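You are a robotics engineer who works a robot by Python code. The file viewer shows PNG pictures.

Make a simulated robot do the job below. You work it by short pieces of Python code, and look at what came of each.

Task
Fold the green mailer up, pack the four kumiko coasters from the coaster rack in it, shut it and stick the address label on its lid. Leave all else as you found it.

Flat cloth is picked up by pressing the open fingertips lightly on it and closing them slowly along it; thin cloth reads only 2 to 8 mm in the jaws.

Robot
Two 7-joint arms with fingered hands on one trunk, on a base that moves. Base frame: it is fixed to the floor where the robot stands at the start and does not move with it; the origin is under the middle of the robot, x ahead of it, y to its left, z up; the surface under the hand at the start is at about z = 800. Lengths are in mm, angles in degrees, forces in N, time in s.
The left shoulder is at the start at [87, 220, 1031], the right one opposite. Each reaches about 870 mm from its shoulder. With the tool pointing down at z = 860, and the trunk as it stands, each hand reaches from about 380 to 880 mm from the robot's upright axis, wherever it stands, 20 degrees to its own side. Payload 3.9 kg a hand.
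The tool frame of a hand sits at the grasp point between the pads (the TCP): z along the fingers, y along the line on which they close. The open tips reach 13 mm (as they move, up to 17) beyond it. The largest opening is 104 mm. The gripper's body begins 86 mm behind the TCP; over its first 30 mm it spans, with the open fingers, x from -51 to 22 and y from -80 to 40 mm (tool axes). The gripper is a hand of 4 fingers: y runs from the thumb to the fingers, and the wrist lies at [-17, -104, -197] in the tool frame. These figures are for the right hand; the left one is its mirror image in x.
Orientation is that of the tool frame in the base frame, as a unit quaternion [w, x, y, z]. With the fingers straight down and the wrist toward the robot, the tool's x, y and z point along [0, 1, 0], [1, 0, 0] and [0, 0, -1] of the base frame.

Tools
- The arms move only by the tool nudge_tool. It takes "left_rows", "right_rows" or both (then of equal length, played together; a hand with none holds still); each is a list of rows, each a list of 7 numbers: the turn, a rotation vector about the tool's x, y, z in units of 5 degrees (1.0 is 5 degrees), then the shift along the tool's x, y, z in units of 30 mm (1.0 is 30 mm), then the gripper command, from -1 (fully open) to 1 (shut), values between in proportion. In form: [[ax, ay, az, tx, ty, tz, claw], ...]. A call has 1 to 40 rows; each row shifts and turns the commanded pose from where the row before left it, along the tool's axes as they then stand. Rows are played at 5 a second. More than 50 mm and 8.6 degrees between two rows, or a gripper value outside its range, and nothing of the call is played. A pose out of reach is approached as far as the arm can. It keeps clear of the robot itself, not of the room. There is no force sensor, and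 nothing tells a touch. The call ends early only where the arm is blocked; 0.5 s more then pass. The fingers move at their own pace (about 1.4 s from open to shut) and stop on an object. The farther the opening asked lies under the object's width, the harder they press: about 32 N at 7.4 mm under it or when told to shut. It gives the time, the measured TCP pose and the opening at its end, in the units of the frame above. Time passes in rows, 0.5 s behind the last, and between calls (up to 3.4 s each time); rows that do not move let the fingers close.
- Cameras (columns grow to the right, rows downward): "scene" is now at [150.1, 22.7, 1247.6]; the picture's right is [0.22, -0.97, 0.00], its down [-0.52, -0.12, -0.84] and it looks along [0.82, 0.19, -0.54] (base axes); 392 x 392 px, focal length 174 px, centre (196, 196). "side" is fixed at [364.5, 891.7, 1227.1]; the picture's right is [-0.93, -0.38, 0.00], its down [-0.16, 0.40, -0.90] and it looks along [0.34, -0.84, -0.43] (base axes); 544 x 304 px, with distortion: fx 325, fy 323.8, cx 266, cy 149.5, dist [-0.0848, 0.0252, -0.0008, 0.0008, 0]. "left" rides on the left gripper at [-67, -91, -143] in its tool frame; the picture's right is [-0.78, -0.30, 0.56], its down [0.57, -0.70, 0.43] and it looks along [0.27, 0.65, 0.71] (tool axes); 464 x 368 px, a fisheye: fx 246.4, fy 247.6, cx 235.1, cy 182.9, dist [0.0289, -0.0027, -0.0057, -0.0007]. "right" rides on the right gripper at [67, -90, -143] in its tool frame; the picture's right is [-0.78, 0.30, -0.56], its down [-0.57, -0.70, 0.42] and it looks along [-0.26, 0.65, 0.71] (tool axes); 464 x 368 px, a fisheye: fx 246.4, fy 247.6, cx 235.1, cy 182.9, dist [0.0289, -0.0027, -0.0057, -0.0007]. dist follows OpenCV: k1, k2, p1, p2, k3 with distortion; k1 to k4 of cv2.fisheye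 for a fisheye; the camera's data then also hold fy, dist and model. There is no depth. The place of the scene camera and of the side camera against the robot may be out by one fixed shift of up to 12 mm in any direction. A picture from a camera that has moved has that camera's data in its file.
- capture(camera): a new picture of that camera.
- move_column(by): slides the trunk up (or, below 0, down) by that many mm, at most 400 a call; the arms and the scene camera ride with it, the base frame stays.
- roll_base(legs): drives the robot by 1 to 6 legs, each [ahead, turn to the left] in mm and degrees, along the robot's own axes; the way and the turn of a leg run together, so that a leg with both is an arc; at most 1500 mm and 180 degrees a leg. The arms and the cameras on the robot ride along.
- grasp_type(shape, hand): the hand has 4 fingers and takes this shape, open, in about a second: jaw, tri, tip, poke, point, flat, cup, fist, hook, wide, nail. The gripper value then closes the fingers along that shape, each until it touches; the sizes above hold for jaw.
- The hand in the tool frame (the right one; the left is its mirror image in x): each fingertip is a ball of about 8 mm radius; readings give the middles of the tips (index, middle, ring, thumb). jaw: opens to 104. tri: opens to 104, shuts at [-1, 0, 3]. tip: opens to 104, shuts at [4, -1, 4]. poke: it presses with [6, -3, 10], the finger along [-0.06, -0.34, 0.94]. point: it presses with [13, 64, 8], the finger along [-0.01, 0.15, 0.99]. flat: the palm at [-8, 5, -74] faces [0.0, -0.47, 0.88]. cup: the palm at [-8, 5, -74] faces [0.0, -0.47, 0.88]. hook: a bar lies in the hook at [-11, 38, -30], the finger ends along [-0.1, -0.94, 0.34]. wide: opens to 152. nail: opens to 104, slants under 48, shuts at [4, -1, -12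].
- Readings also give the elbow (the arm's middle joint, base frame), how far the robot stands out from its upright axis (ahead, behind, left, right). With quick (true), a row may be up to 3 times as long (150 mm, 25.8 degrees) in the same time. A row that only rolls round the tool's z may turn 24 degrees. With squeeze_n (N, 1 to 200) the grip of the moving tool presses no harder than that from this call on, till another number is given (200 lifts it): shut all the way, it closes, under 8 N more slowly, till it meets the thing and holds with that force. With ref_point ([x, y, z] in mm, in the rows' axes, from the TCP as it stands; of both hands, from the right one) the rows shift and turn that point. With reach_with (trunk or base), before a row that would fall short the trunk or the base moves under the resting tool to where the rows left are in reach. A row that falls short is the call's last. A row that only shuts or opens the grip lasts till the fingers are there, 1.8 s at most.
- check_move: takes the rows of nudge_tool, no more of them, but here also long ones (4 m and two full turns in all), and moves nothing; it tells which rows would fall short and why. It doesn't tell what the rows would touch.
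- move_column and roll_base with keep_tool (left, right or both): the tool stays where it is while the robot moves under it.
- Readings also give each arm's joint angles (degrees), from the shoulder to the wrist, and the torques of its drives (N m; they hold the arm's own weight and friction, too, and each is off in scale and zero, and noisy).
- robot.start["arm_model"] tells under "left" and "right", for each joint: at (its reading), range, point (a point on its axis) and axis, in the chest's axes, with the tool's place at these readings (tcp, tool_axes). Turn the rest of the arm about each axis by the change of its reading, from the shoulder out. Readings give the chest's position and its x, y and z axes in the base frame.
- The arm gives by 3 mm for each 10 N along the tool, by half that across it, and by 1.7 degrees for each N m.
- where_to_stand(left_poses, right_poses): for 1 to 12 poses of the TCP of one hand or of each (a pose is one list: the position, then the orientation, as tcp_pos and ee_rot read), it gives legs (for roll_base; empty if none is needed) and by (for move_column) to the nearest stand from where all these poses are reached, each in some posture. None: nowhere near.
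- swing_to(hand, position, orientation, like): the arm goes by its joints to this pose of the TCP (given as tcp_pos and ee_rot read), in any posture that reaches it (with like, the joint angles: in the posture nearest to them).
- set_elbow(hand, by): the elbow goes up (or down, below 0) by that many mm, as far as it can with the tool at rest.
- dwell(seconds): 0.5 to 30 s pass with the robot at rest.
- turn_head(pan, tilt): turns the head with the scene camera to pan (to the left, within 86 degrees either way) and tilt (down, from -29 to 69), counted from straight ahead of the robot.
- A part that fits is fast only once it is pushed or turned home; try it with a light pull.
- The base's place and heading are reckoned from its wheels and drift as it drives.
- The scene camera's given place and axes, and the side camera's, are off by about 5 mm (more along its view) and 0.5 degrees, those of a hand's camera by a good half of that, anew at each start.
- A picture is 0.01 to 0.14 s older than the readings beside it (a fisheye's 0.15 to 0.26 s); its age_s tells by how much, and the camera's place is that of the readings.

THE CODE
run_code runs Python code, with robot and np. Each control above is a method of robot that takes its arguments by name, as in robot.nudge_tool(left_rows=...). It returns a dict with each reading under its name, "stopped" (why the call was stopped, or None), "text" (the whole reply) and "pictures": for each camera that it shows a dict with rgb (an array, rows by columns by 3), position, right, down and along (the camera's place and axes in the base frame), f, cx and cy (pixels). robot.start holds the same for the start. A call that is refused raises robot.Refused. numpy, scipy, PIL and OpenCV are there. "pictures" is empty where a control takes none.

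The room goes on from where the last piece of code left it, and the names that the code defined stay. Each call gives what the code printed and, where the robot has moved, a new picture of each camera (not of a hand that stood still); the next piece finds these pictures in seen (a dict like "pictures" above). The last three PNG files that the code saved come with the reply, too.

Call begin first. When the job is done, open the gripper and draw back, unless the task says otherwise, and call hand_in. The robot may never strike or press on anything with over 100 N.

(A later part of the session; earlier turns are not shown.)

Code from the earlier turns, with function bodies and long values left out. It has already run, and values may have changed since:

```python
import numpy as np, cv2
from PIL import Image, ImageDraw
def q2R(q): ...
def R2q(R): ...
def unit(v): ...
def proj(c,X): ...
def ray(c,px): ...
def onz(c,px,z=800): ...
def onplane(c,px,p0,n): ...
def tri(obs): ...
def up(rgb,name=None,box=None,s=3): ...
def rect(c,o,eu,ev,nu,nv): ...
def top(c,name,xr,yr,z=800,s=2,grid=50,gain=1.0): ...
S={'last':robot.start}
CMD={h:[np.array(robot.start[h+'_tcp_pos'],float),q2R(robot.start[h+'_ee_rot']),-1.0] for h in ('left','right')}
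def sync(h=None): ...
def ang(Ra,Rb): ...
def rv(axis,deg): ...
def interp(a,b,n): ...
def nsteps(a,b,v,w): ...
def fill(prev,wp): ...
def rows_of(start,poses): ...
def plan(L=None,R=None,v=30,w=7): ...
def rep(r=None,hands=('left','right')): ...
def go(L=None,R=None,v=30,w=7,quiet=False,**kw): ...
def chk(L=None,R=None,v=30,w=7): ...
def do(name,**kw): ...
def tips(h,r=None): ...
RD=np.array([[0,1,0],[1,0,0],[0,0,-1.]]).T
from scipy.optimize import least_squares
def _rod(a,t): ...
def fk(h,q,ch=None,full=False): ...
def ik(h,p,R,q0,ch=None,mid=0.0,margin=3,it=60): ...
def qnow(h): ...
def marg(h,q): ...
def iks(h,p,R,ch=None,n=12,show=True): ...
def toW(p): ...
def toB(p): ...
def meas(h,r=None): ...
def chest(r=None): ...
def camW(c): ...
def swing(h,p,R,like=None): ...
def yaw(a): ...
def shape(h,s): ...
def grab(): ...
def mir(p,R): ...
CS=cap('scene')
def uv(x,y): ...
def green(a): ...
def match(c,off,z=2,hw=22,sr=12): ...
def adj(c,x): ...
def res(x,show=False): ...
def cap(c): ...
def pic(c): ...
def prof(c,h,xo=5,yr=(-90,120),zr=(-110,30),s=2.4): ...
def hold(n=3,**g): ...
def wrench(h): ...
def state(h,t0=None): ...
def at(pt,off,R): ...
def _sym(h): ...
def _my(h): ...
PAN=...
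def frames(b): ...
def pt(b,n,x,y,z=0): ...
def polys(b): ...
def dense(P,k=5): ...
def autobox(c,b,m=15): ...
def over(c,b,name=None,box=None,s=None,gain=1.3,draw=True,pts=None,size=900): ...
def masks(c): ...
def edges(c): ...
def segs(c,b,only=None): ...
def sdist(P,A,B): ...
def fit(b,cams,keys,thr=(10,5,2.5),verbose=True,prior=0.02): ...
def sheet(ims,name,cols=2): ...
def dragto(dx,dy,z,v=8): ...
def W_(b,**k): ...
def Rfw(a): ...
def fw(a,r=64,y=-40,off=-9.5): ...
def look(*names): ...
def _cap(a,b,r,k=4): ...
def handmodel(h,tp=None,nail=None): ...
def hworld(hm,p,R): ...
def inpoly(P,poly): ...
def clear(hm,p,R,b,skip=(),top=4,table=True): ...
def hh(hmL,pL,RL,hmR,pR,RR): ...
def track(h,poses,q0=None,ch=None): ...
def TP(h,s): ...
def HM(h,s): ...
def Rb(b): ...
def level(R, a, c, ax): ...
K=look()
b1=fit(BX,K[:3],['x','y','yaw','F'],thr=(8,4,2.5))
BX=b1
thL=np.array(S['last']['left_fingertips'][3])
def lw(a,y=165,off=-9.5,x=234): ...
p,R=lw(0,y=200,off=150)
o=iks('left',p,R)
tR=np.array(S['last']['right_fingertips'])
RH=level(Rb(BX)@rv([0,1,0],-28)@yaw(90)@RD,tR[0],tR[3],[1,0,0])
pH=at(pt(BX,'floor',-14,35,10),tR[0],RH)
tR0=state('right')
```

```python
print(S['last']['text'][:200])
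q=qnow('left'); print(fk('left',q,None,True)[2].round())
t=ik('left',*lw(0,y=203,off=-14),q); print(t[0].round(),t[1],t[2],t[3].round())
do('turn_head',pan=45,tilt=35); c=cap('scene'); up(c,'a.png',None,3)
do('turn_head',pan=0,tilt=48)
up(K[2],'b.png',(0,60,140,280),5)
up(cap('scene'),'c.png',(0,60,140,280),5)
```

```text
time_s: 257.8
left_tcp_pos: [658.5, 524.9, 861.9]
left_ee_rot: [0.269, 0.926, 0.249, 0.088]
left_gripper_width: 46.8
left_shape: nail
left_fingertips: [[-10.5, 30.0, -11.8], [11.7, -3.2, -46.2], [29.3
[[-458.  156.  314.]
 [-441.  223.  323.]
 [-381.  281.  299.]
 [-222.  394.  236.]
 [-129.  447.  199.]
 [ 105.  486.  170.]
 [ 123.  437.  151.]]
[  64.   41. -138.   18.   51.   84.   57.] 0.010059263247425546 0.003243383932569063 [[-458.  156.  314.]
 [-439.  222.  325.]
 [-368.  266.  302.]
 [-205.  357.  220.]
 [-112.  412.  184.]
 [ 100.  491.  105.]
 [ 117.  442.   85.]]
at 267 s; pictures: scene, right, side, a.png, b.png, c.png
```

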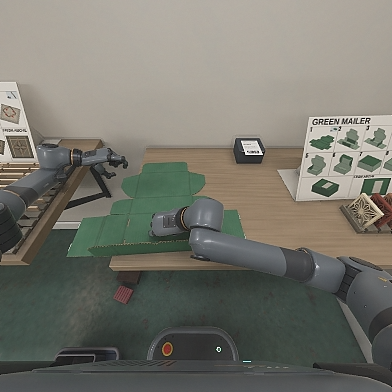

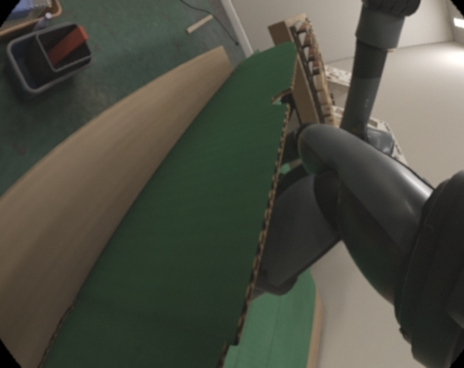

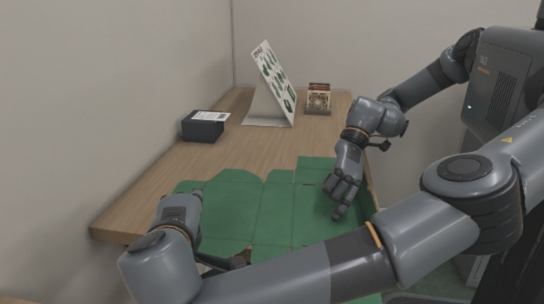

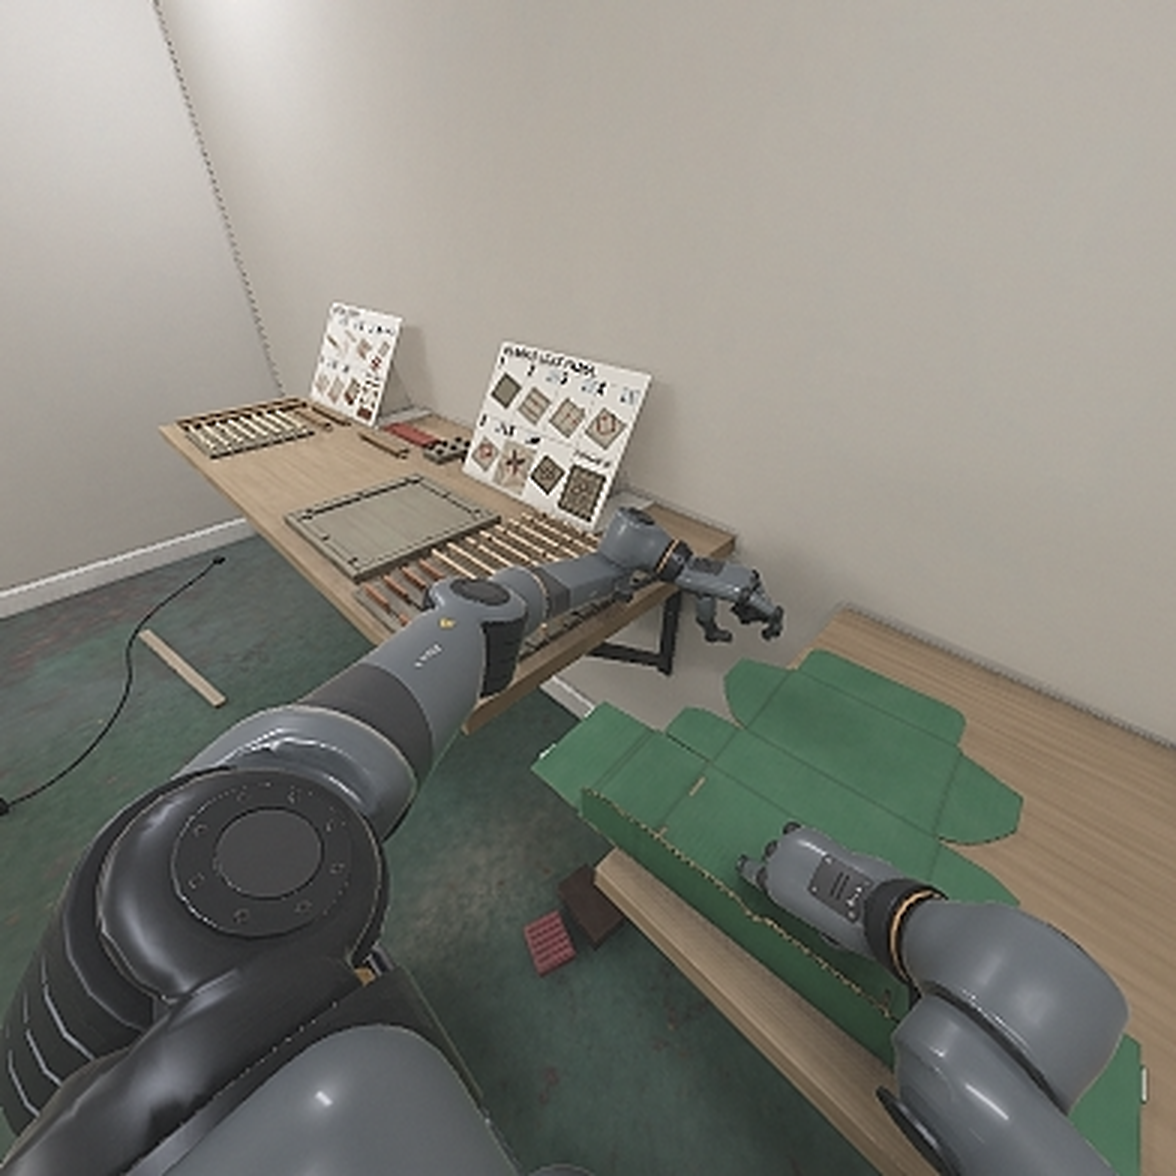

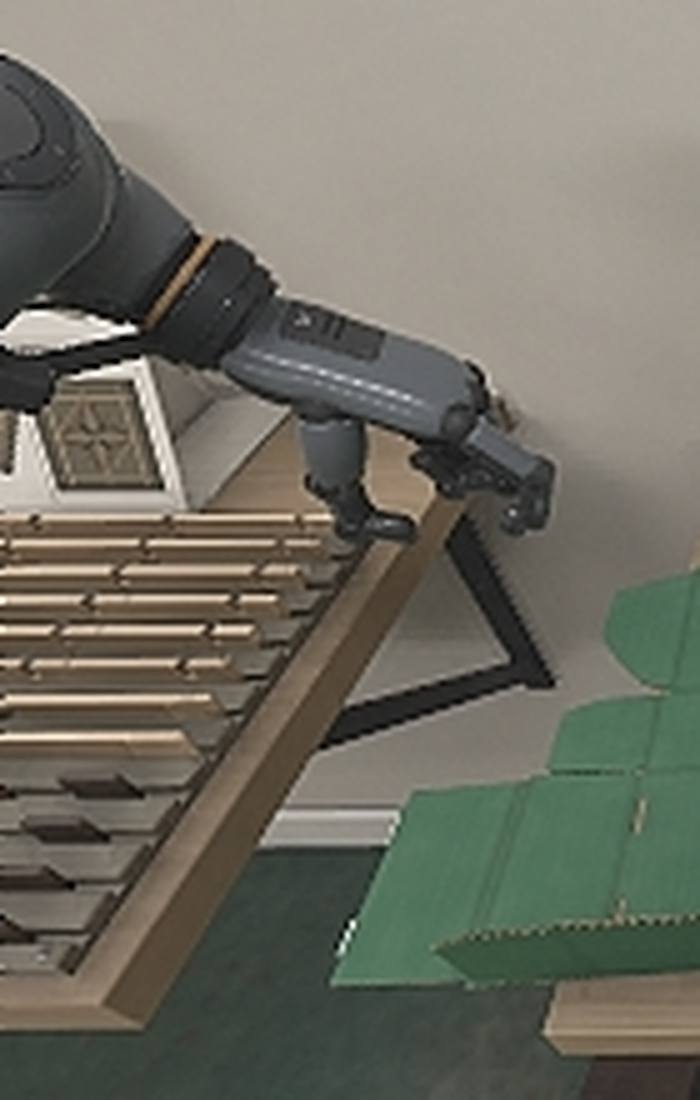

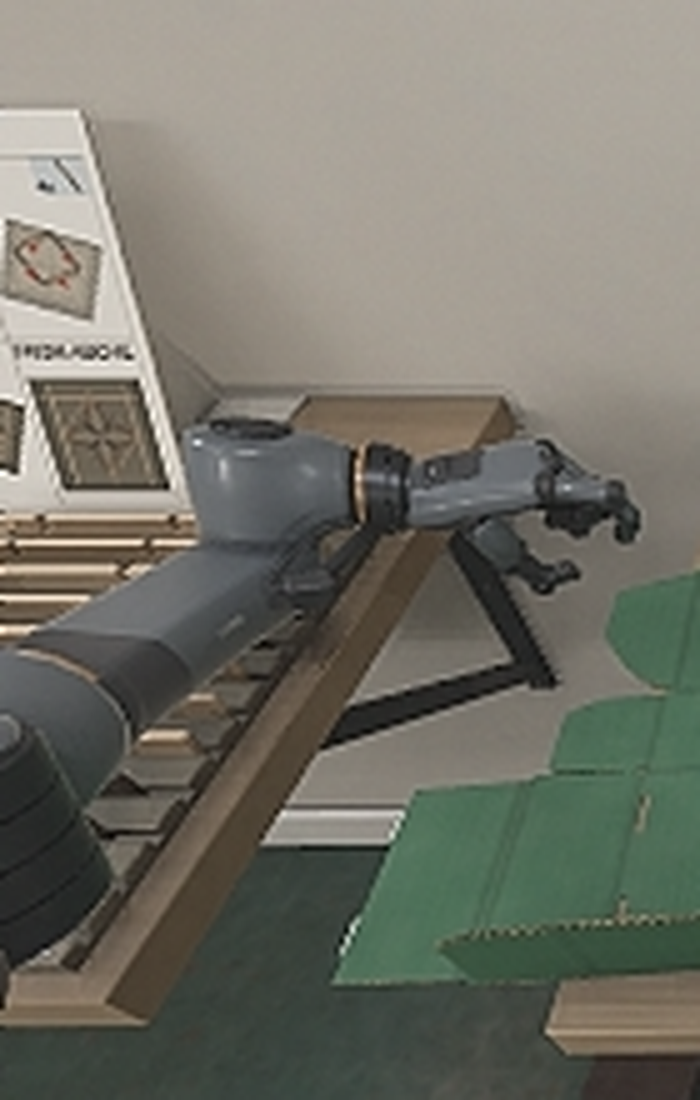

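```python
K=look('scene','side')
ims=[]
for c in K:
    X=[]
    for h in ('left','right'):
        a,B,pts,axs=fk(h,qnow(h),None,True)
        print(h,'ax6',axs[5].round(2),'ax5',axs[4].round(2))
        X+= [pts[5],pts[5]+axs[5]*40,pts[5]+axs[5]*80,pts[4],pts[3],pts[4]+(pts[5]-pts[4])*0.5+axs[5]*60]
    ims.append(over(c,BX,size=1000,box=(0,0,c['rgb'].shape[1],c['rgb'].shape[0]),pts=np.array(X),draw=False))
ims[0].save('a.png'); ims[1].save('b.png')
```

```text
left ax6 [-0.41  0.2  -0.89] ax5 [-0.91 -0.22  0.36]
right ax6 [ 0.95 -0.18  0.26] ax5 [0.13 0.97 0.2 ]
left ax6 [-0.41  0.2  -0.89] ax5 [-0.91 -0.22  0.36]
right ax6 [ 0.95 -0.18  0.26] ax5 [0.13 0.97 0.2 ]
at 270 s; pictures: scene, side, a.png, b.png
```

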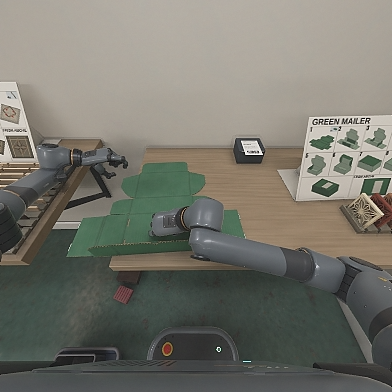

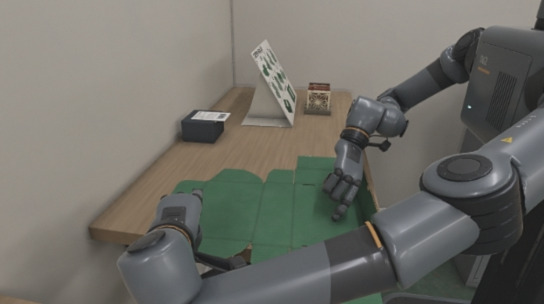

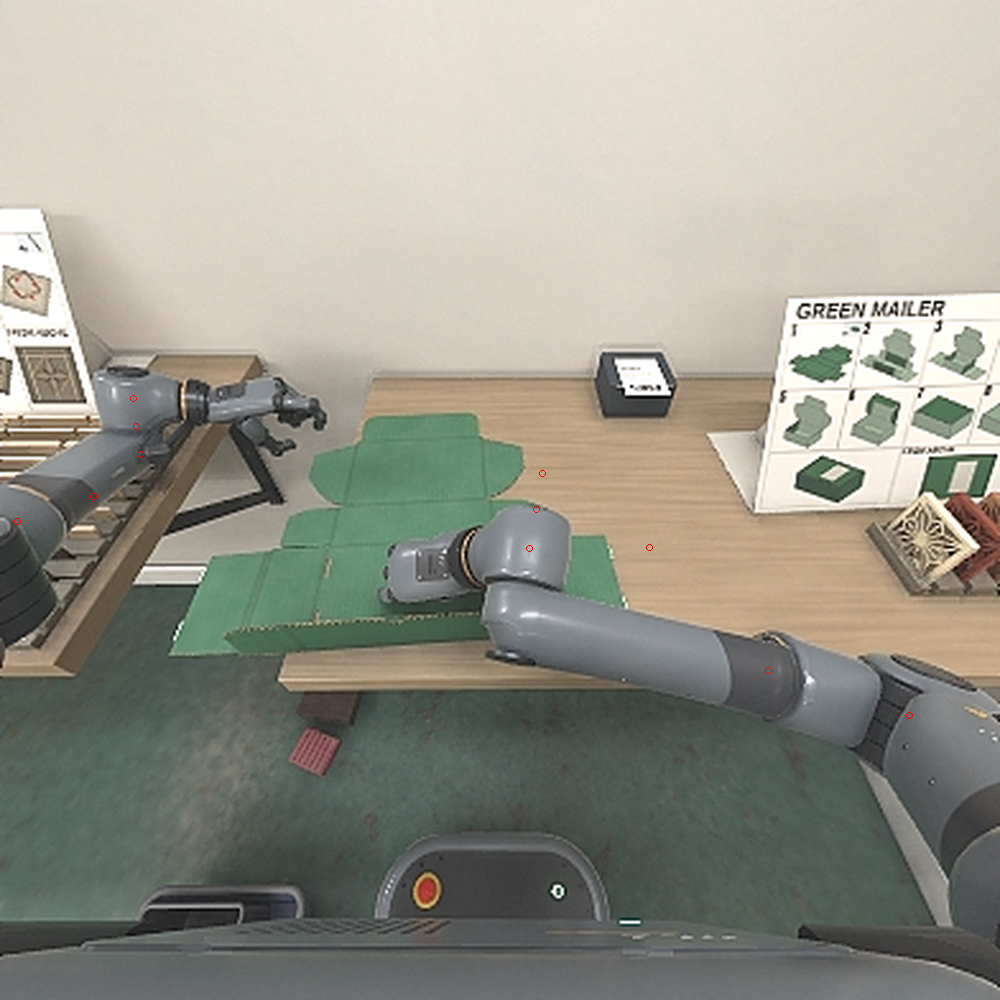

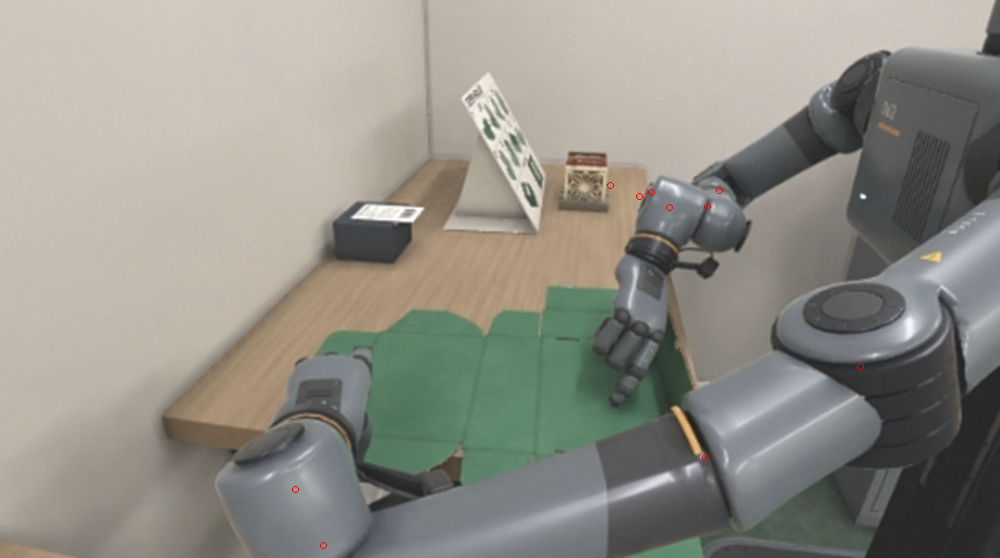

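```python
lib7=r'''
def armmodel(h,q,ch=None):
    a,B,pts,axs=fk(h,q,ch,True); s=1 if h=='left' else -1; n=axs[5]*s; w=pts[5]
    out=_cap(w-n*15,w+n*15,48,2)+_cap(w+n*78,pts[4]+0.3*(w-pts[4])+n*18,42,5)+_cap(pts[4],pts[3],48,3)+[(*pts[3],70)]+_cap(pts[3],pts[2],52,4)
    lab=['wr']*2+['fore']*5+['fore2']*3+['elbow']+['upper']*4
    return np.array(out),lab
def _boxd(X,lo,hi): return np.linalg.norm(np.maximum(0,np.maximum(np.array(lo)-X,X-np.array(hi))),axis=1)
OBST={'table':((-200,-1150,-35),(420,252,0)),'table2':((-200,512,-35),(420,2500,0)),'strips':((-165,535,0),(340,900,35)),
 'card2':((330,700,0),(420,1100,330)),'card':((55,-860,0),(260,-385,275)),'rack':((-90,-760,0),(25,-545,115)),'disp':((290,-335,0),(415,-200,85)),'wall':((435,-3000,-800),(600,3000,2000))}
def clear(hm,p,R,b,skip=(),top=4,table=True):
    X,r=hworld(hm,p,R); lab=np.array(hm[1]); res={}
    T=frames(b); D={}
    for n in PAN:
        Q=(X-T[n][1])@T[n][0]; poly=np.array(PAN[n][3],float)
        d2=np.where(inpoly(Q[:,:2],poly),0,sdist(Q[:,:2],poly,np.roll(poly,-1,0)))
        D[n]=np.hypot(d2,Q[:,2])-r-1.3
    for n,(lo,hi) in OBST.items(): D[n]=_boxd(X,lo,hi)-r
    for n,d in D.items():
        for l in set(hm[1]):
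            if any(s==l or s==n or s==(l,n) for s in skip): continue
            res[(l,n)]=d[lab==l].min()
    o=sorted(res.items(),key=lambda kv:kv[1])[:top]
    return [(str(k[0])+'-'+k[1],round(float(v))) for k,v in o]
def aclear(h,q,b,ch=None,top=2): return clear(armmodel(h,q,ch),np.zeros(3),np.eye(3),b,top=top)
def sim(h,poses,boxes,q0=None,ch=None,hm=None,skip=(),top=3,other=None):
    hm=hm or handmodel(h); tr=track(h,[p[:2] for p in poses],q0,ch)
    if isinstance(boxes,dict): boxes=[boxes]*len(poses)
    for t,p,b in zip(tr,poses,boxes):
        s=''
        if other is not None:
            A=armmodel(h,t[0],ch); X,r=hworld(hm,p[0],p[1]); M=(np.vstack([A[0],np.c_[X,r]]),A[1]+hm[1])
            s=hh(M,np.zeros(3),np.eye(3),other,np.zeros(3),np.eye(3))
        print(' ',t[0].round().astype(int).tolist(),'m%d'%marg(h,t[0]),'' if t[1]<1 and t[2]<1 else 'UNREACH %.0f %.0f'%t[1:3],aclear(h,t[0],b,ch),clear(hm,p[0],p[1],b,skip=skip,top=top),s)
    return tr
def body(h,p=None,R=None,q=None,hm=None,ch=None):
    if p is None: p,R=meas(h); q=qnow(h)
    if q is None: q=ik(h,p,R,qnow(h),ch,mid=0.15)[0]
    hm=hm or handmodel(h); A=armmodel(h,q,ch); X,r=hworld(hm,p,R)
    return (np.vstack([A[0],np.c_[X,r]]),A[1]+hm[1])
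'''
open('lib7.py','w').write(lib7); exec(lib7)
print('blocked pose',aclear('left',ik('left',lw(0,y=203,off=-5)[0],lw(0)[1],qnow('left'))[0],BX))
cp,cR=chest()
for fwd,yw in ((0,-55),(50,-55),(50,-70)):
  ch=(cp+[fwd,0,0],cR)
  def lw(a,y=165,off=-9.5,x=230):
    R=Rb(BX)@rv([0,1,0],-min(80,max(0,a-5)))@yaw(yw)@rv([0,1,0],-31)@RD
    return [at(pt(W_(BX,B=a),'B',x,y,off),thL,R),R]
  A=[0,0,30,60,85,105]; P=[lw(0,y=203,off=-14)]+[lw(a) for a in A[1:]]
  print('==',fwd,yw)
  for o in iks('left',*P[0],ch,show=False)[:2]:
    sim('left',P,[W_(BX,B=a) for a in A],o[0],ch,skip=['t3','th']); print()
```

```text
blocked pose [('fore-strips', -6), ('fore-table2', 9)]
== 0 -55
  [40, 59, -59, 54, -13, 47, 74] m51  [('fore-table2', 11), ('fore-strips', 18)] [('t0-WL', 8), ('f1-WL', 13), ('f0-WL', 14)] 
  [40, 59, -59, 60, -15, 41, 76] m57  [('fore-IL', 31), ('fore-table2', 42)] [('t0-WL', 12), ('f1-WL', 13), ('f2-WL', 13)] 
  [21, 63, -35, 82, -11, 32, 51] m61  [('fore-IL', 30), ('fore-SL', 70)] [('f2-WL', 9), ('t0-WL', 10), ('f1-WL', 10)] 
  [0, 51, -12, 98, -12, 38, 21] m46  [('fore-IL', 23), ('fore-SL', 49)] [('f2-WL', 9), ('t0-WL', 10), ('f1-WL', 10)] 
  [-11, 39, -4, 103, -16, 54, -1] m40  [('fore-IL', -7), ('fore-SL', 20)] [('f2-WL', 9), ('t0-WL', 10), ('f1-WL', 10)] 
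  [-21, 37, 0, 111, -18, 55, 0] m32  [('fore-IL', -1), ('fore-SL', 23)] [('f2-WL', -7), ('t0-WL', -1), ('f1-WL', -1)] 

  [28, 33, 5, 69, 89, -66, -66] m48  [('wr-strips', 36), ('wr-table2', 54)] [('t0-WL', 8), ('f1-WL', 13), ('f0-WL', 14)] 
  [26, 31, 3, 74, 86, -63, -61] m52  [('fore2-FL', 50), ('fore2-IL', 60)] [('t0-WL', 12), ('f1-WL', 13), ('f2-WL', 13)] 
  [15, 28, 12, 96, 90, -57, -75] m48  [('fore2-FL', 64), ('fore-FL', 68)] [('f2-WL', 9), ('t0-WL', 10), ('f1-WL', 10)] 
  [4, 15, 24, 111, 102, -61, -105] m32  [('fore-FL', 67), ('wr-IL', 76)] [('f2-WL', 9), ('t0-WL', 10), ('f1-WL', 10)] 
  [-1, 1, 33, 117, 116, -76, -132] m24  [('wr-IL', 40), ('fore-FL', 74)] [('f2-WL', 9), ('t0-WL', 10), ('f1-WL', 10)] 
  [-11, 0, 33, 125, 120, -76, -133] m19  [('wr-IL', 38), ('wr-FL', 64)] [('f2-WL', -7), ('t0-WL', -1), ('f1-WL', -1)] 

== 50 -55
  [30, 68, -55, 70, -11, 41, 72] m68  [('fore-table2', 13), ('fore-strips', 20)] [('t0-WL', 8), ('f1-WL', 13), ('f0-WL', 14)] 
  [31, 67, -56, 75, -12, 35, 73] m68  [('fore-IL', 29), ('fore-table2', 44)] [('t0-WL', 12), ('f1-WL', 13), ('f2-WL', 13)] 
  [9, 68, -29, 94, -7, 29, 47] m49  [('fore-IL', 31), ('fore-SL', 68)] [('f2-WL', 9), ('t0-WL', 10), ('f1-WL', 10)] 
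  [-11, 52, -7, 107, -11, 37, 19] m36  [('fore-IL', 25), ('fore-SL', 49)] [('f2-WL', 9), ('t0-WL', 10), ('f1-WL', 10)] 
  [-21, 38, 0, 111, -17, 55, -1] m33  [('fore-IL', -7), ('fore-SL', 20)] [('f2-WL', 9), ('t0-WL', 10), ('f1-WL', 10)] 
  [-30, 31, 5, 117, -25, 60, 3] m26  [('fore-IL', -5), ('fore-SL', 22)] [('f2-WL', -7), ('t0-WL', -1), ('f1-WL', -1)] 

  [16, 35, 7, 84, 90, -65, -62] m49  [('wr-strips', 36), ('wr-table2', 54)] [('t0-WL', 8), ('f1-WL', 13), ('f0-WL', 14)] 
  [15, 34, 3, 89, 87, -61, -57] m53  [('fore2-IL', 48), ('fore2-FL', 56)] [('t0-WL', 12), ('f1-WL', 13), ('f2-WL', 13)] 
  [5, 29, 13, 107, 91, -56, -73] m37  [('fore2-IL', 63), ('fore2-FL', 66)] [('f2-WL', 9), ('t0-WL', 10), ('f1-WL', 10)] 
  [-4, 14, 25, 120, 105, -61, -104] m23  [('fore-FL', 65), ('wr-IL', 76)] [('f2-WL', 9), ('t0-WL', 10), ('f1-WL', 10)] 
  [-10, 0, 34, 124, 120, -77, -132] m19  [('wr-IL', 40), ('fore-FL', 73)] [('f2-WL', 9), ('t0-WL', 10), ('f1-WL', 10)] 
  [-20, -1, 34, 131, 126, -78, -134] m12  [('wr-IL', 38), ('wr-FL', 64)] [('f2-WL', -7), ('t0-WL', -1), ('f1-WL', -1)] 

== 50 -70
  [38, 61, -59, 54, -17, 62, 70] m52  [('fore-strips', -5), ('fore-table2', 0)] [('t0-WL', 8), ('f1-WL', 10), ('f2-WL', 13)] 
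  [38, 62, -59, 61, -18, 56, 72] m58  [('fore-table2', 24), ('fore-strips', 31)] [('t0-WL', 12), ('t0-lid', 12), ('f1-WL', 13)] 
  [21, 72, -40, 85, -13, 44, 50] m58  [('fore-IL', 59), ('fore-strips', 64)] [('f2-WL', 9), ('f1-WL', 11), ('t0-WL', 11)] 
  [-7, 68, -13, 105, -9, 42, 18] m38  [('fore-IL', 53), ('fore-strips', 85)] [('f2-WL', 9), ('f1-WL', 11), ('t0-WL', 11)] 
  [-22, 53, -1, 113, -16, 52, -4] m31  [('fore-IL', 23), ('fore-FL', 62)] [('f2-WL', 9), ('f1-WL', 11), ('t0-WL', 11)] 
  [-31, 42, 7, 119, -28, 58, 3] m25  [('fore-IL', 22), ('fore-FL', 59)] [('f2-WL', -6), ('f1-WL', 1), ('t0-WL', 5)] 

  [25, 40, 1, 70, 103, -77, -75] m37  [('wr-strips', 25), ('wr-table2', 48)] [('t0-WL', 8), ('f1-WL', 10), ('f2-WL', 13)] 
  [24, 38, -1, 76, 100, -74, -70] m41  [('wr-strips', 55), ('wr-table2', 67)] [('t0-WL', 12), ('t0-lid', 12), ('f1-WL', 13)] 
  [12, 35, 11, 99, 100, -68, -81] m45  [('fore2-IL', 73), ('fore2-FL', 82)] [('f2-WL', 9), ('f1-WL', 11), ('t0-WL', 11)] 
  [-1, 23, 24, 118, 105, -70, -105] m26  [('fore-FL', 84), ('fore2-FL', 91)] [('f2-WL', 9), ('f1-WL', 11), ('t0-WL', 11)] 
  [-9, 8, 33, 126, 114, -80, -131] m17  [('wr-IL', 80), ('wr-strips', 89)] [('f2-WL', 9), ('f1-WL', 11), ('t0-WL', 11)] 
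  [-20, 8, 34, 134, 121, -79, -134] m10  [('wr-IL', 79), ('wr-strips', 92)] [('f2-WL', -6), ('f1-WL', 1), ('t0-WL', 5)]
at 270 s; pictures: none, as the robot has not moved
```

```python
def lw(a,y=165,off=-9.5,x=230):
    R=Rb(BX)@rv([0,1,0],-min(88,max(0,a-5)))@yaw(-62)@rv([0,1,0],-31)@RD
    return [at(pt(W_(BX,B=a),'B',x,y,off),thL,R),R]
p,R=lw(0,y=203,off=200)
go(L=[[CMD['left'][0]+[0,0,100]],[p+[-20,0,20],R]],v=20)
o=iks('left',p,R)
like=[x[0] for x in o if x[0][4]>60 and x[0][5]<0][0]
swing('left',p,R,like=like)
K2=look('scene','left','side')
```

```text
left p [129.7 304.5 225.3] err [-1.1 -2.1 -1.4] rot 0.2 w 46.8 q [57, 80, -63, 70, -17, 55, 96]
   left [60, 75, -66, 63, -16, 57, 93] margin 58 elbow [-283.  468.  318.] wrist [ 63. 477. 321.]
   left [40, 51, 0, 78, 101, -75, -48] margin 40 elbow [-267.  427.  208.] wrist [ 63. 477. 321.]
   left [106, 17, 126, 58, -47, -103, -103] margin 12 elbow [-155.  224.  405.] wrist [ 63. 477. 321.]
   left [114, 65, -144, 59, -144, -62, -99] margin 3 elbow [-241.  394.  461.] wrist [ 63. 477. 321.]
left p [150.9 305.9 206. ] err [ 0.1 -0.7 -0.7] rot 0.2 w 46.8 q [41, 59, -10, 78, 112, -68, -50]
at 283 s; pictures: scene, right, left, side
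```

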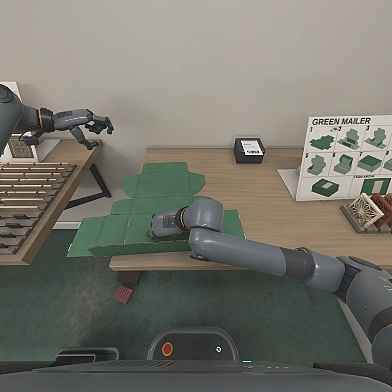

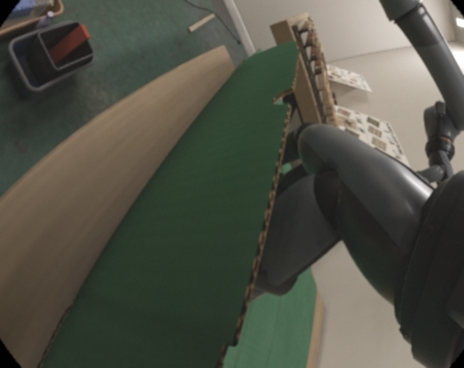

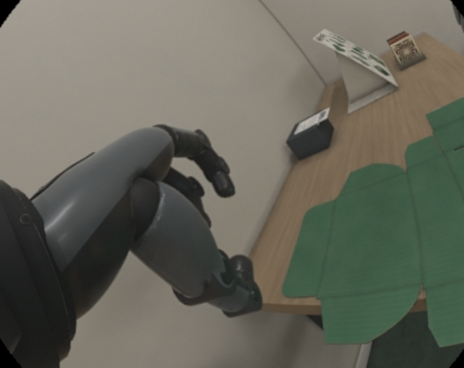

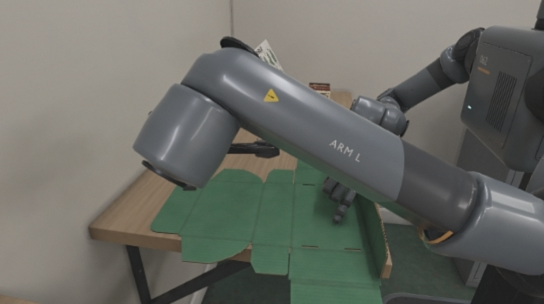

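```python
old=Image.open('b.png') if False else None
sheet([top(CS,None,(-220,420),(480,950),20,1.2,grid=100),top(K2[0],None,(-220,420),(480,950),20,1.2,grid=100)],'a.png')
BX=fit(BX,K2,['x','y','yaw','F'],thr=(8,4,2.5))
state('right',tR0); print(S['last']['right_fingertips'])
go(L=[lw(0,y=203,off=60)],v=20); print(aclear('left',qnow('left'),BX))
go(L=[lw(0,y=203,off=-14)],v=8); print(aclear('left',qnow('left'),BX)); print(tips('left'))
```

```text
{'x': -83.5, 'y': 116.2, 'yaw': 4.2, 'F': 90.4} n [303, 379, 246] rms 0.39
right cmd [-84.7  91.6   9.8] err [0.2 0.9 6.9] tipz [12.7 62.1 77.5 11.8] F [ 1.4  2.6 -7.2]
[[11.3, 57.9, 2.3], [-11.4, -3.8, -45.8], [-29.4, -7.7, -53.9], [1.4, -55.7, 1.1]]
left p [150.8 306.9  64.9] err [ 0.1 -0.2 -1.8] rot 0.2 w 46.8 q [33, 50, -10, 70, 110, -65, -64]
[('wr-strips', 94), ('wr-table2', 122)]
left p [150.4 307.2  -6.9] err [-0.3  0.1  0.4] rot 0.3 w 46.8 q [33, 44, -10, 60, 109, -65, -75]
[('wr-strips', 32), ('wr-table2', 51)]
[[152.13879191 284.88241442  18.58378948]
 [146.11927495 335.71584594  31.1602618 ]
 [156.69882853 351.87059003  36.33203996]
 [130.38147535 335.77918393 -12.22023672]]
at 290 s; pictures: scene, left, side, a.png
```

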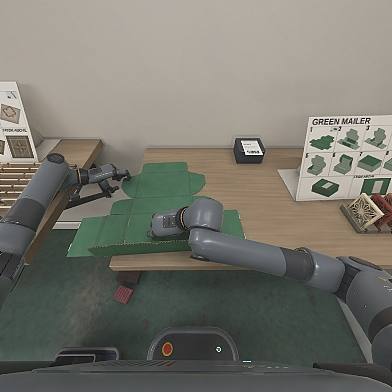

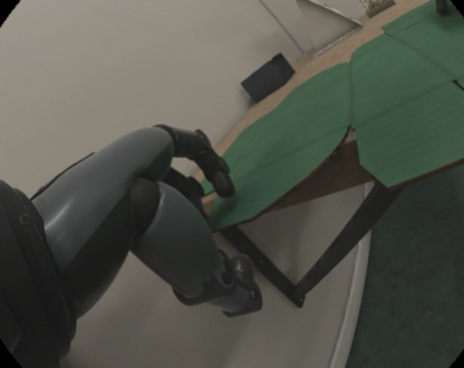

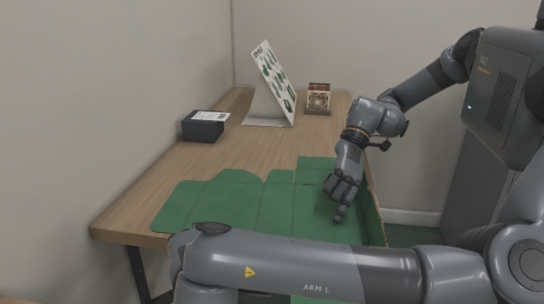

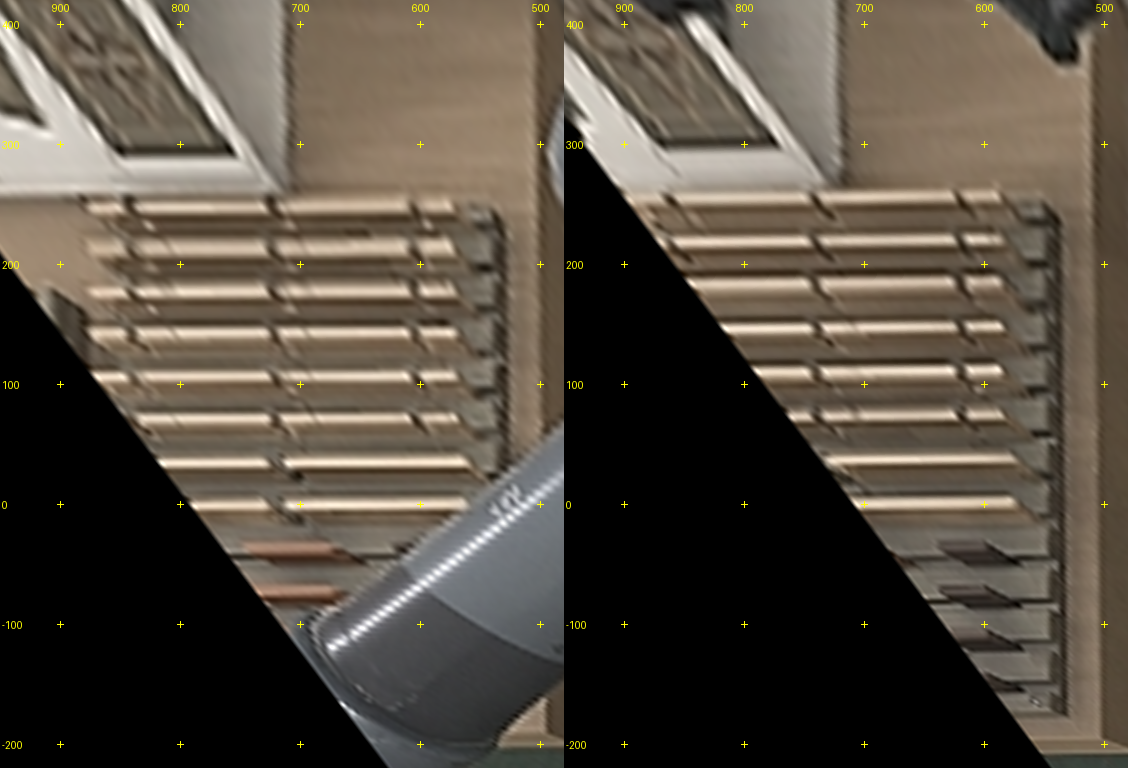

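```python
for i in range(2):
    go(R=[[CMD['right'][0]+[0,0,-3]]],quiet=True); state('right',tR0)
print(S['last']['right_fingertips'])
go(L=[lw(0,off=-14)],v=8,quiet=True); print(tips('left')[3],pt(BX,'B',230,177))
go(L=[lw(a) for a in (0,10,20,30,45)],v=10); state('right',tR0); print(aclear('left',qnow('left'),BX))
K=look(); b=fit(W_(BX,B=33,lid=14,WL=12),K,['x','y','yaw','B','lid','WL','pitch','roll','z'],thr=(12,6,2.5))
sheet([over(c,b,size=700) for c in K],'a.png')
```

```text
right cmd [-84.7  91.6   6.8] err [-0.5  2.   8.7] tipz [11.2 60.9 76.4 12.3] F [  2.7   3.9 -10.9]
right cmd [-84.7  91.6   3.8] err [-1.9  2.3 10. ] tipz [ 8.  59.2 74.7 10.4] F [  1.7   1.2 -14.9]
[[11.8, 57.5, 3.3], [-11.4, -3.8, -45.8], [-29.4, -7.7, -53.9], [-1.2, -56.8, 1.3]]
[132.65465454 298.45958632 -11.82297246] [132.70530297 309.79977364   1.3       ]
left p [108.9 265.7 118.7] err [ 0.9 -0.1  0.5] rot 0.2 w 46.8 q [9, 42, 7, 101, 114, -49, -96]
right cmd [-84.7  91.6   3.8] err [ 0.5  1.8 11.7] tipz [ 9.9 60.8 76.5 11.5] F [ -0.8   1.2 -17.3]
[('wr-IL', 98), ('wr-strips', 99)]
{'x': -82.0, 'y': 114.1, 'yaw': 4.9, 'B': 27.2, 'lid': 22.3, 'WL': 23.2, 'pitch': -1.0, 'roll': 0.1, 'z': 0.1} n [336, 526, 301, 139] rms 0.87
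at 303 s; pictures: scene, right, left, side, a.png
```

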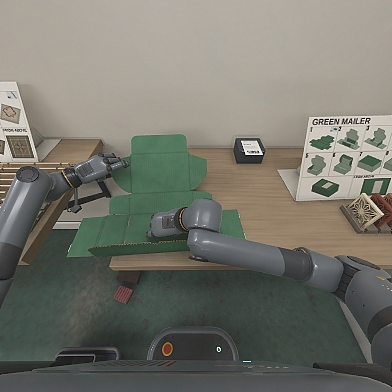

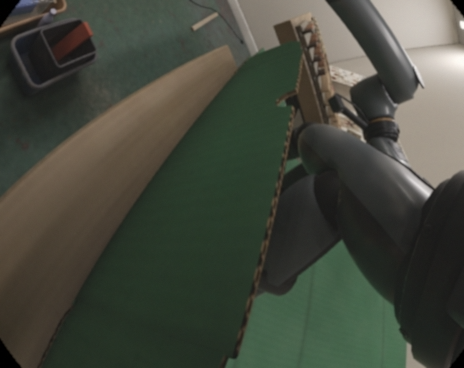

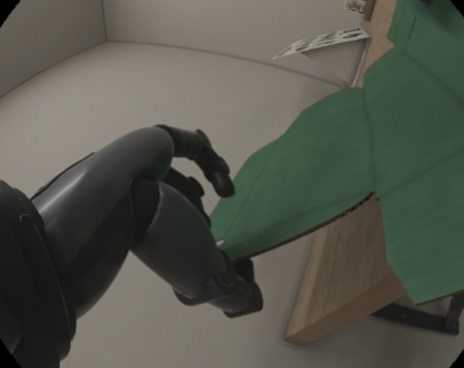

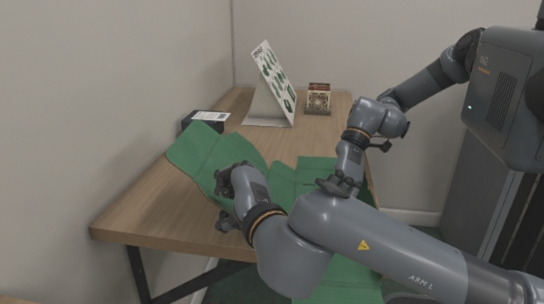

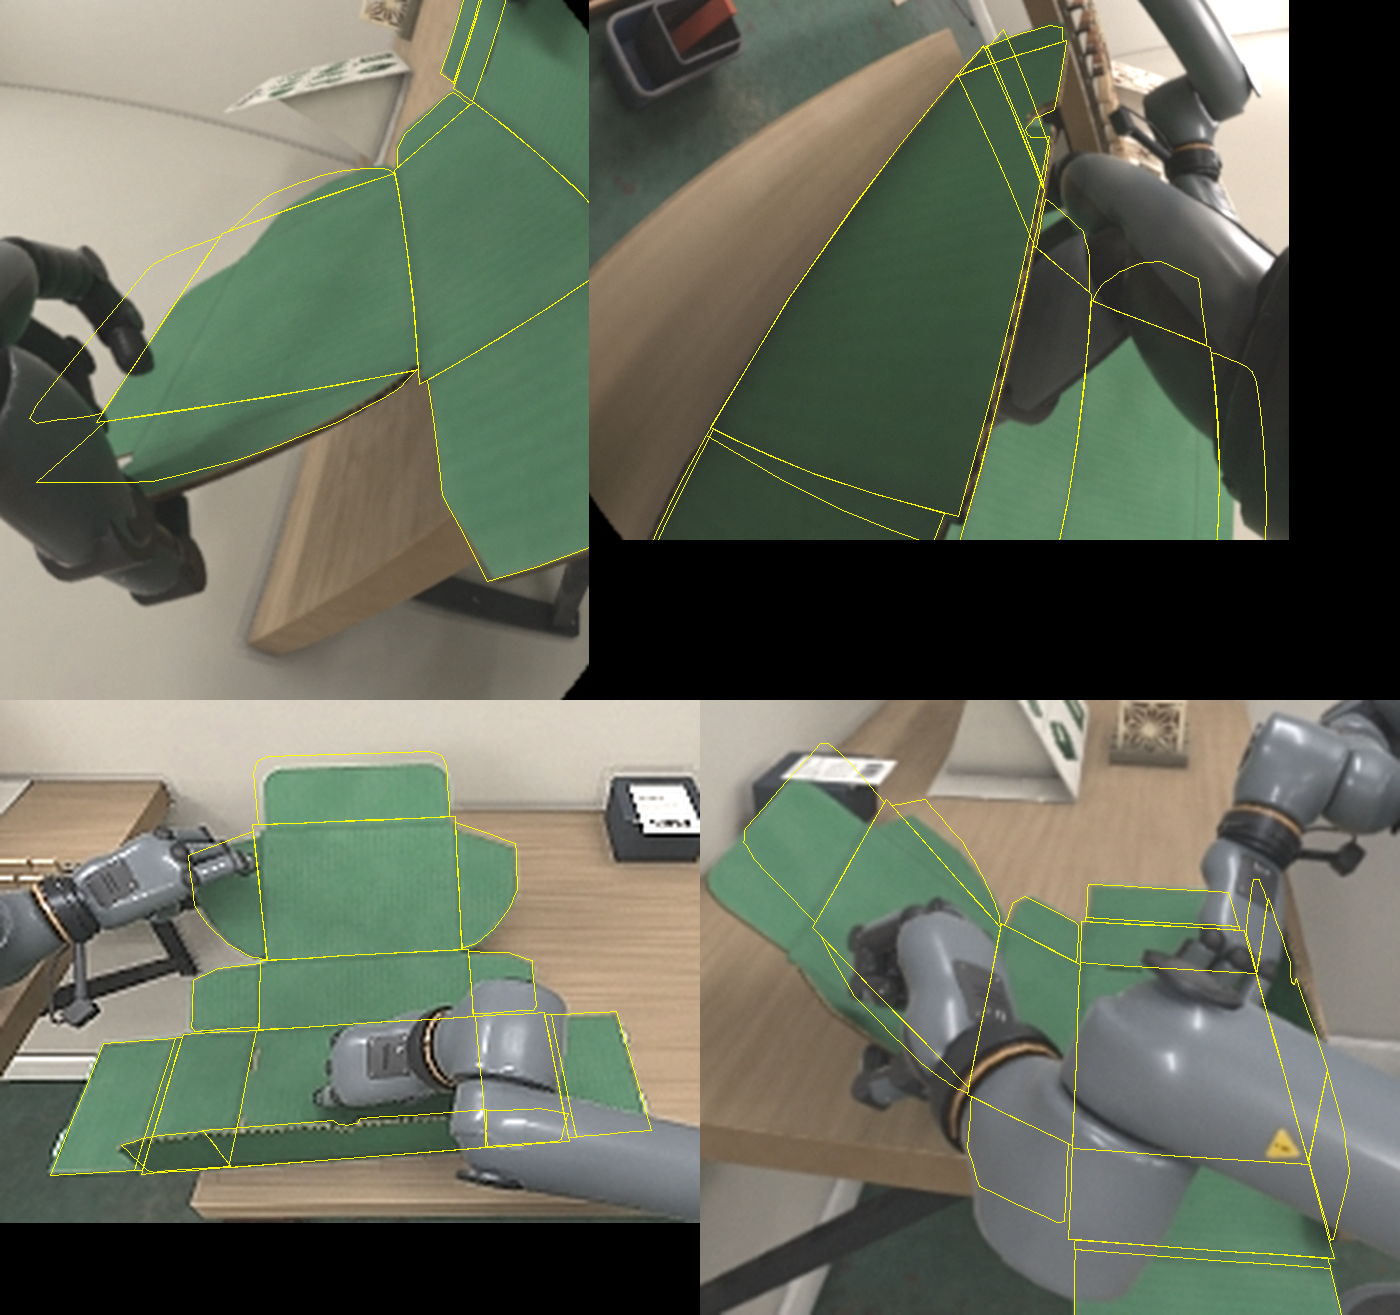

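```python
lib8=r'''
from scipy.ndimage import map_coordinates, distance_transform_edt
def fit(b,cams,keys,thr=(10,5,2.5),verbose=True,prior=0.02):
    b=dict(b); E=[edges(c) for c in cams]; b0=dict(b)
    DT=[distance_transform_edt(masks(c)[1]) for c in cams]
    for th in thr:
        Ps=[]
        for c,e in zip(cams,E):
            e=e[::max(1,len(e)//350)]; Ps.append(e[sdist(e,*segs(c,b))<th])
        def f(x):
            bb=dict(b); bb.update(zip(keys,x)); r=[prior*(x-np.array([b0.get(k,0) for k in keys]))]
            D=[dense(P,4) for P in polys(bb).values()]; n=np.cumsum([0]+[len(d) for d in D]); X=np.vstack(D)
            nxt=np.concatenate([np.roll(np.arange(n[i],n[i+1]),-1) for i in range(len(D))])
            for c,P,dt in zip(cams,Ps,DT):
                A=proj(c,X)
                if len(P): r.append(sdist(P,A,A[nxt]))
                r.append(0.6*np.maximum(0,map_coordinates(dt,[A[:,1]-0.5,A[:,0]-0.5],order=1,cval=0)-0.7))
            return np.concatenate(r)
        s=least_squares(f,[b.get(k,0) for k in keys],loss='cauchy',f_scale=th/3,max_nfev=20,x_scale=1.0,ftol=1e-4)
        b.update(zip(keys,[float(v) for v in s.x]))
    if verbose: print({k:round(b[k],1) for k in keys},'n',[len(P) for P in Ps],'cost %.0f'%s.cost)
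    return b
'''
open('lib8.py','w').write(lib8); exec(lib8)
b=fit(W_(b,lid=12,WL=35,B=28),K,['x','y','yaw','B','lid','WL','T','pitch','roll','z'],thr=(12,6,2.5))
sheet([over(c,b,size=700) for c in K],'a.png')
print(S['last']['left_fingertips'])
T=frames(b); print([(n,((tips('left')[3]-T[n][1])@T[n][0]).round(1)) for n in ('WL',)])
```

```text
{'x': -81.6, 'y': 114.2, 'yaw': 4.7, 'B': 29.4, 'lid': 9.4, 'WL': 28.4, 'T': -0.2, 'pitch': -0.7, 'roll': -0.1, 'z': -0.8} n [414, 548, 176, 244] cost 218
[[-10.5, 30.0, -11.8], [11.7, -3.2, -46.2], [29.3, -7.4, -54.7], [-0.5, -32.3, -12.9]]
[('WL', array([231.6, 167.8,  -9. ]))]
at 303 s; pictures: a.png
```

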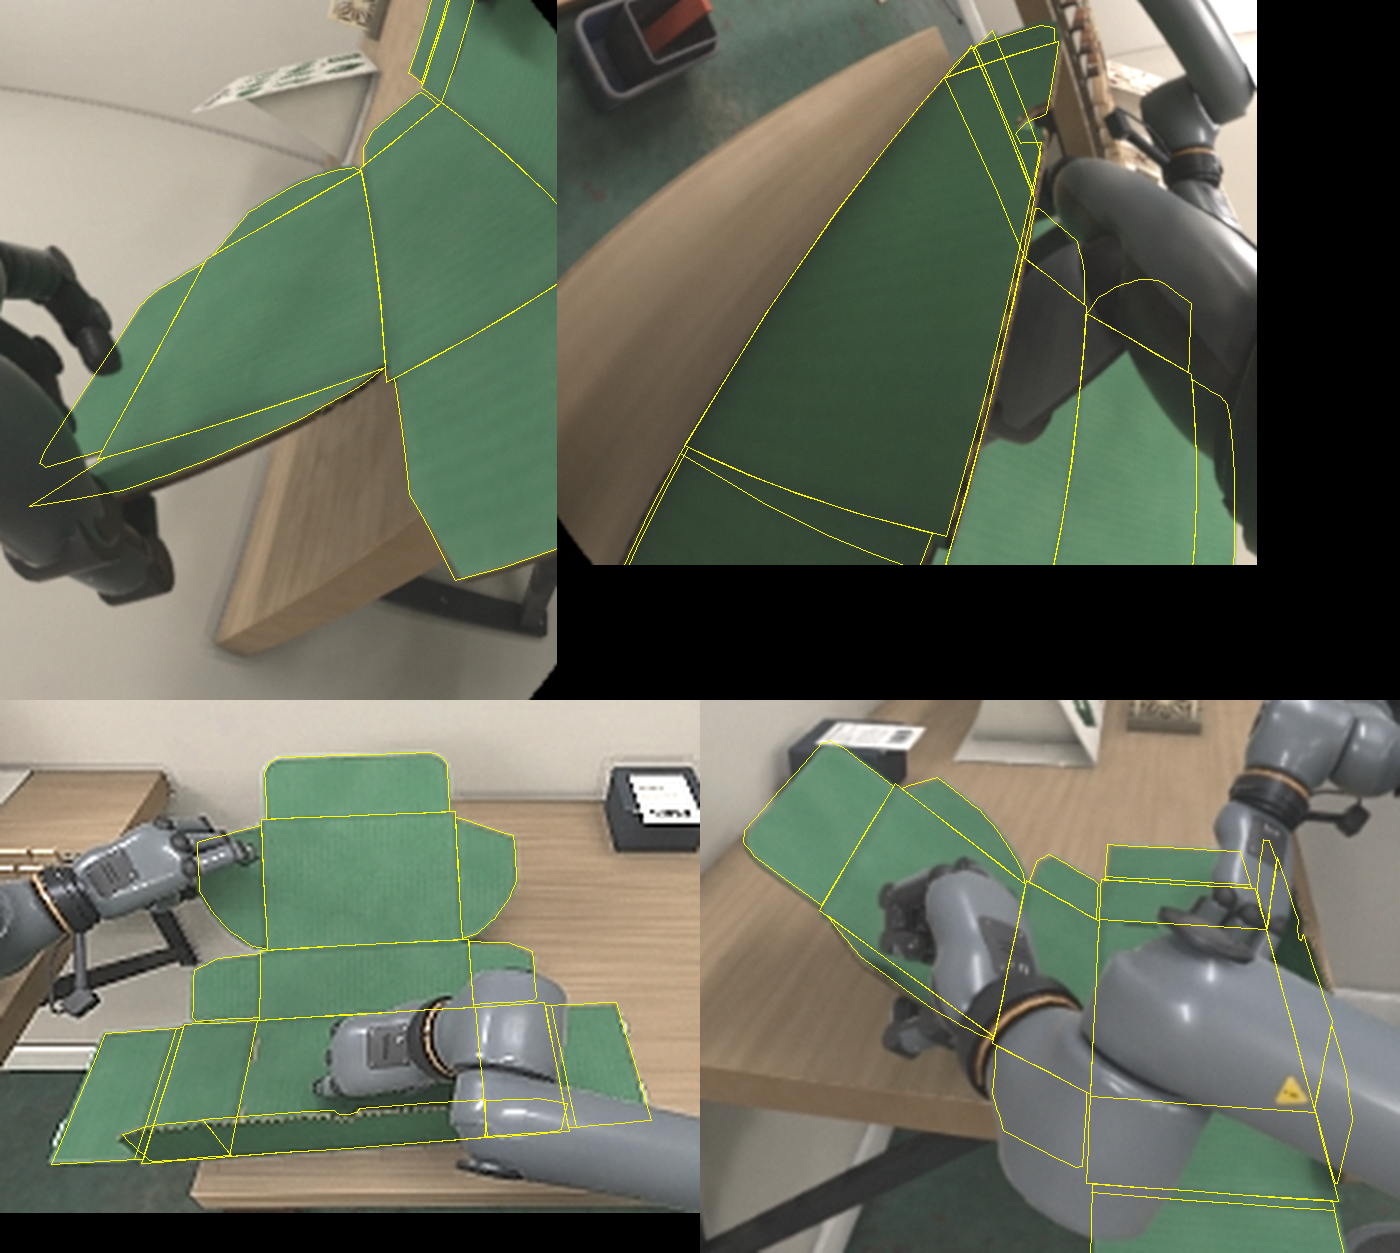

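```python
BX=W_(BX,x=b['x'],y=b['y'],yaw=b['yaw'])
go(L=[lw(46,y=162,x=245),lw(48,y=160,x=260),lw(58,y=160,x=260),lw(68,y=160,x=260),lw(78,y=160,x=260)],v=10); state('right',tR0); print(aclear('left',qnow('left'),BX))
K=look(); b=fit(W_(b,B=62,lid=12,WL=28),K,['x','y','yaw','B','lid','WL','pitch','roll','z'],thr=(15,6,2.5))
sheet([over(c,b,size=600) for c in K],'a.png')
T=frames(b); print([(n,((tips('left')[3]-T[n][1])@T[n][0]).round(1)) for n in ('WL',)])
print(clear(handmodel('left'),*meas('left'),b),clear(handmodel('right'),*meas('right'),b,skip=['floor','table']))
```

```text
left p [ 31.4 253.6 196.8] err [-0.5 -0.3  0.2] rot 0.2 w 46.6 q [-4, 28, 21, 117, 124, -56, -128]
right cmd [-84.7  91.6   3.8] err [-1.1  4.1 13.6] tipz [10.8 62.6 78.1 12. ] F [ -2.   -1.7 -17.1]
[('wr-IL', 98), ('wr-strips', 113)]
{'x': -83.1, 'y': 111.2, 'yaw': 4.5, 'B': 60.1, 'lid': 9.4, 'WL': 52.1, 'pitch': 0.6, 'roll': 0.3, 'z': -0.8} n [447, 457, 180, 263] cost 186
[('WL', array([263.3, 169.4, -22.5]))]
[('f1-WL', 5), ('t3-WL', 13), ('t1-WL', 17), ('f2-WL', 18)] [('palm-F', 10), ('th-F', 13), ('f0-F', 14), ('wrist-F', 33)]
at 312 s; pictures: scene, left, side, a.png
```

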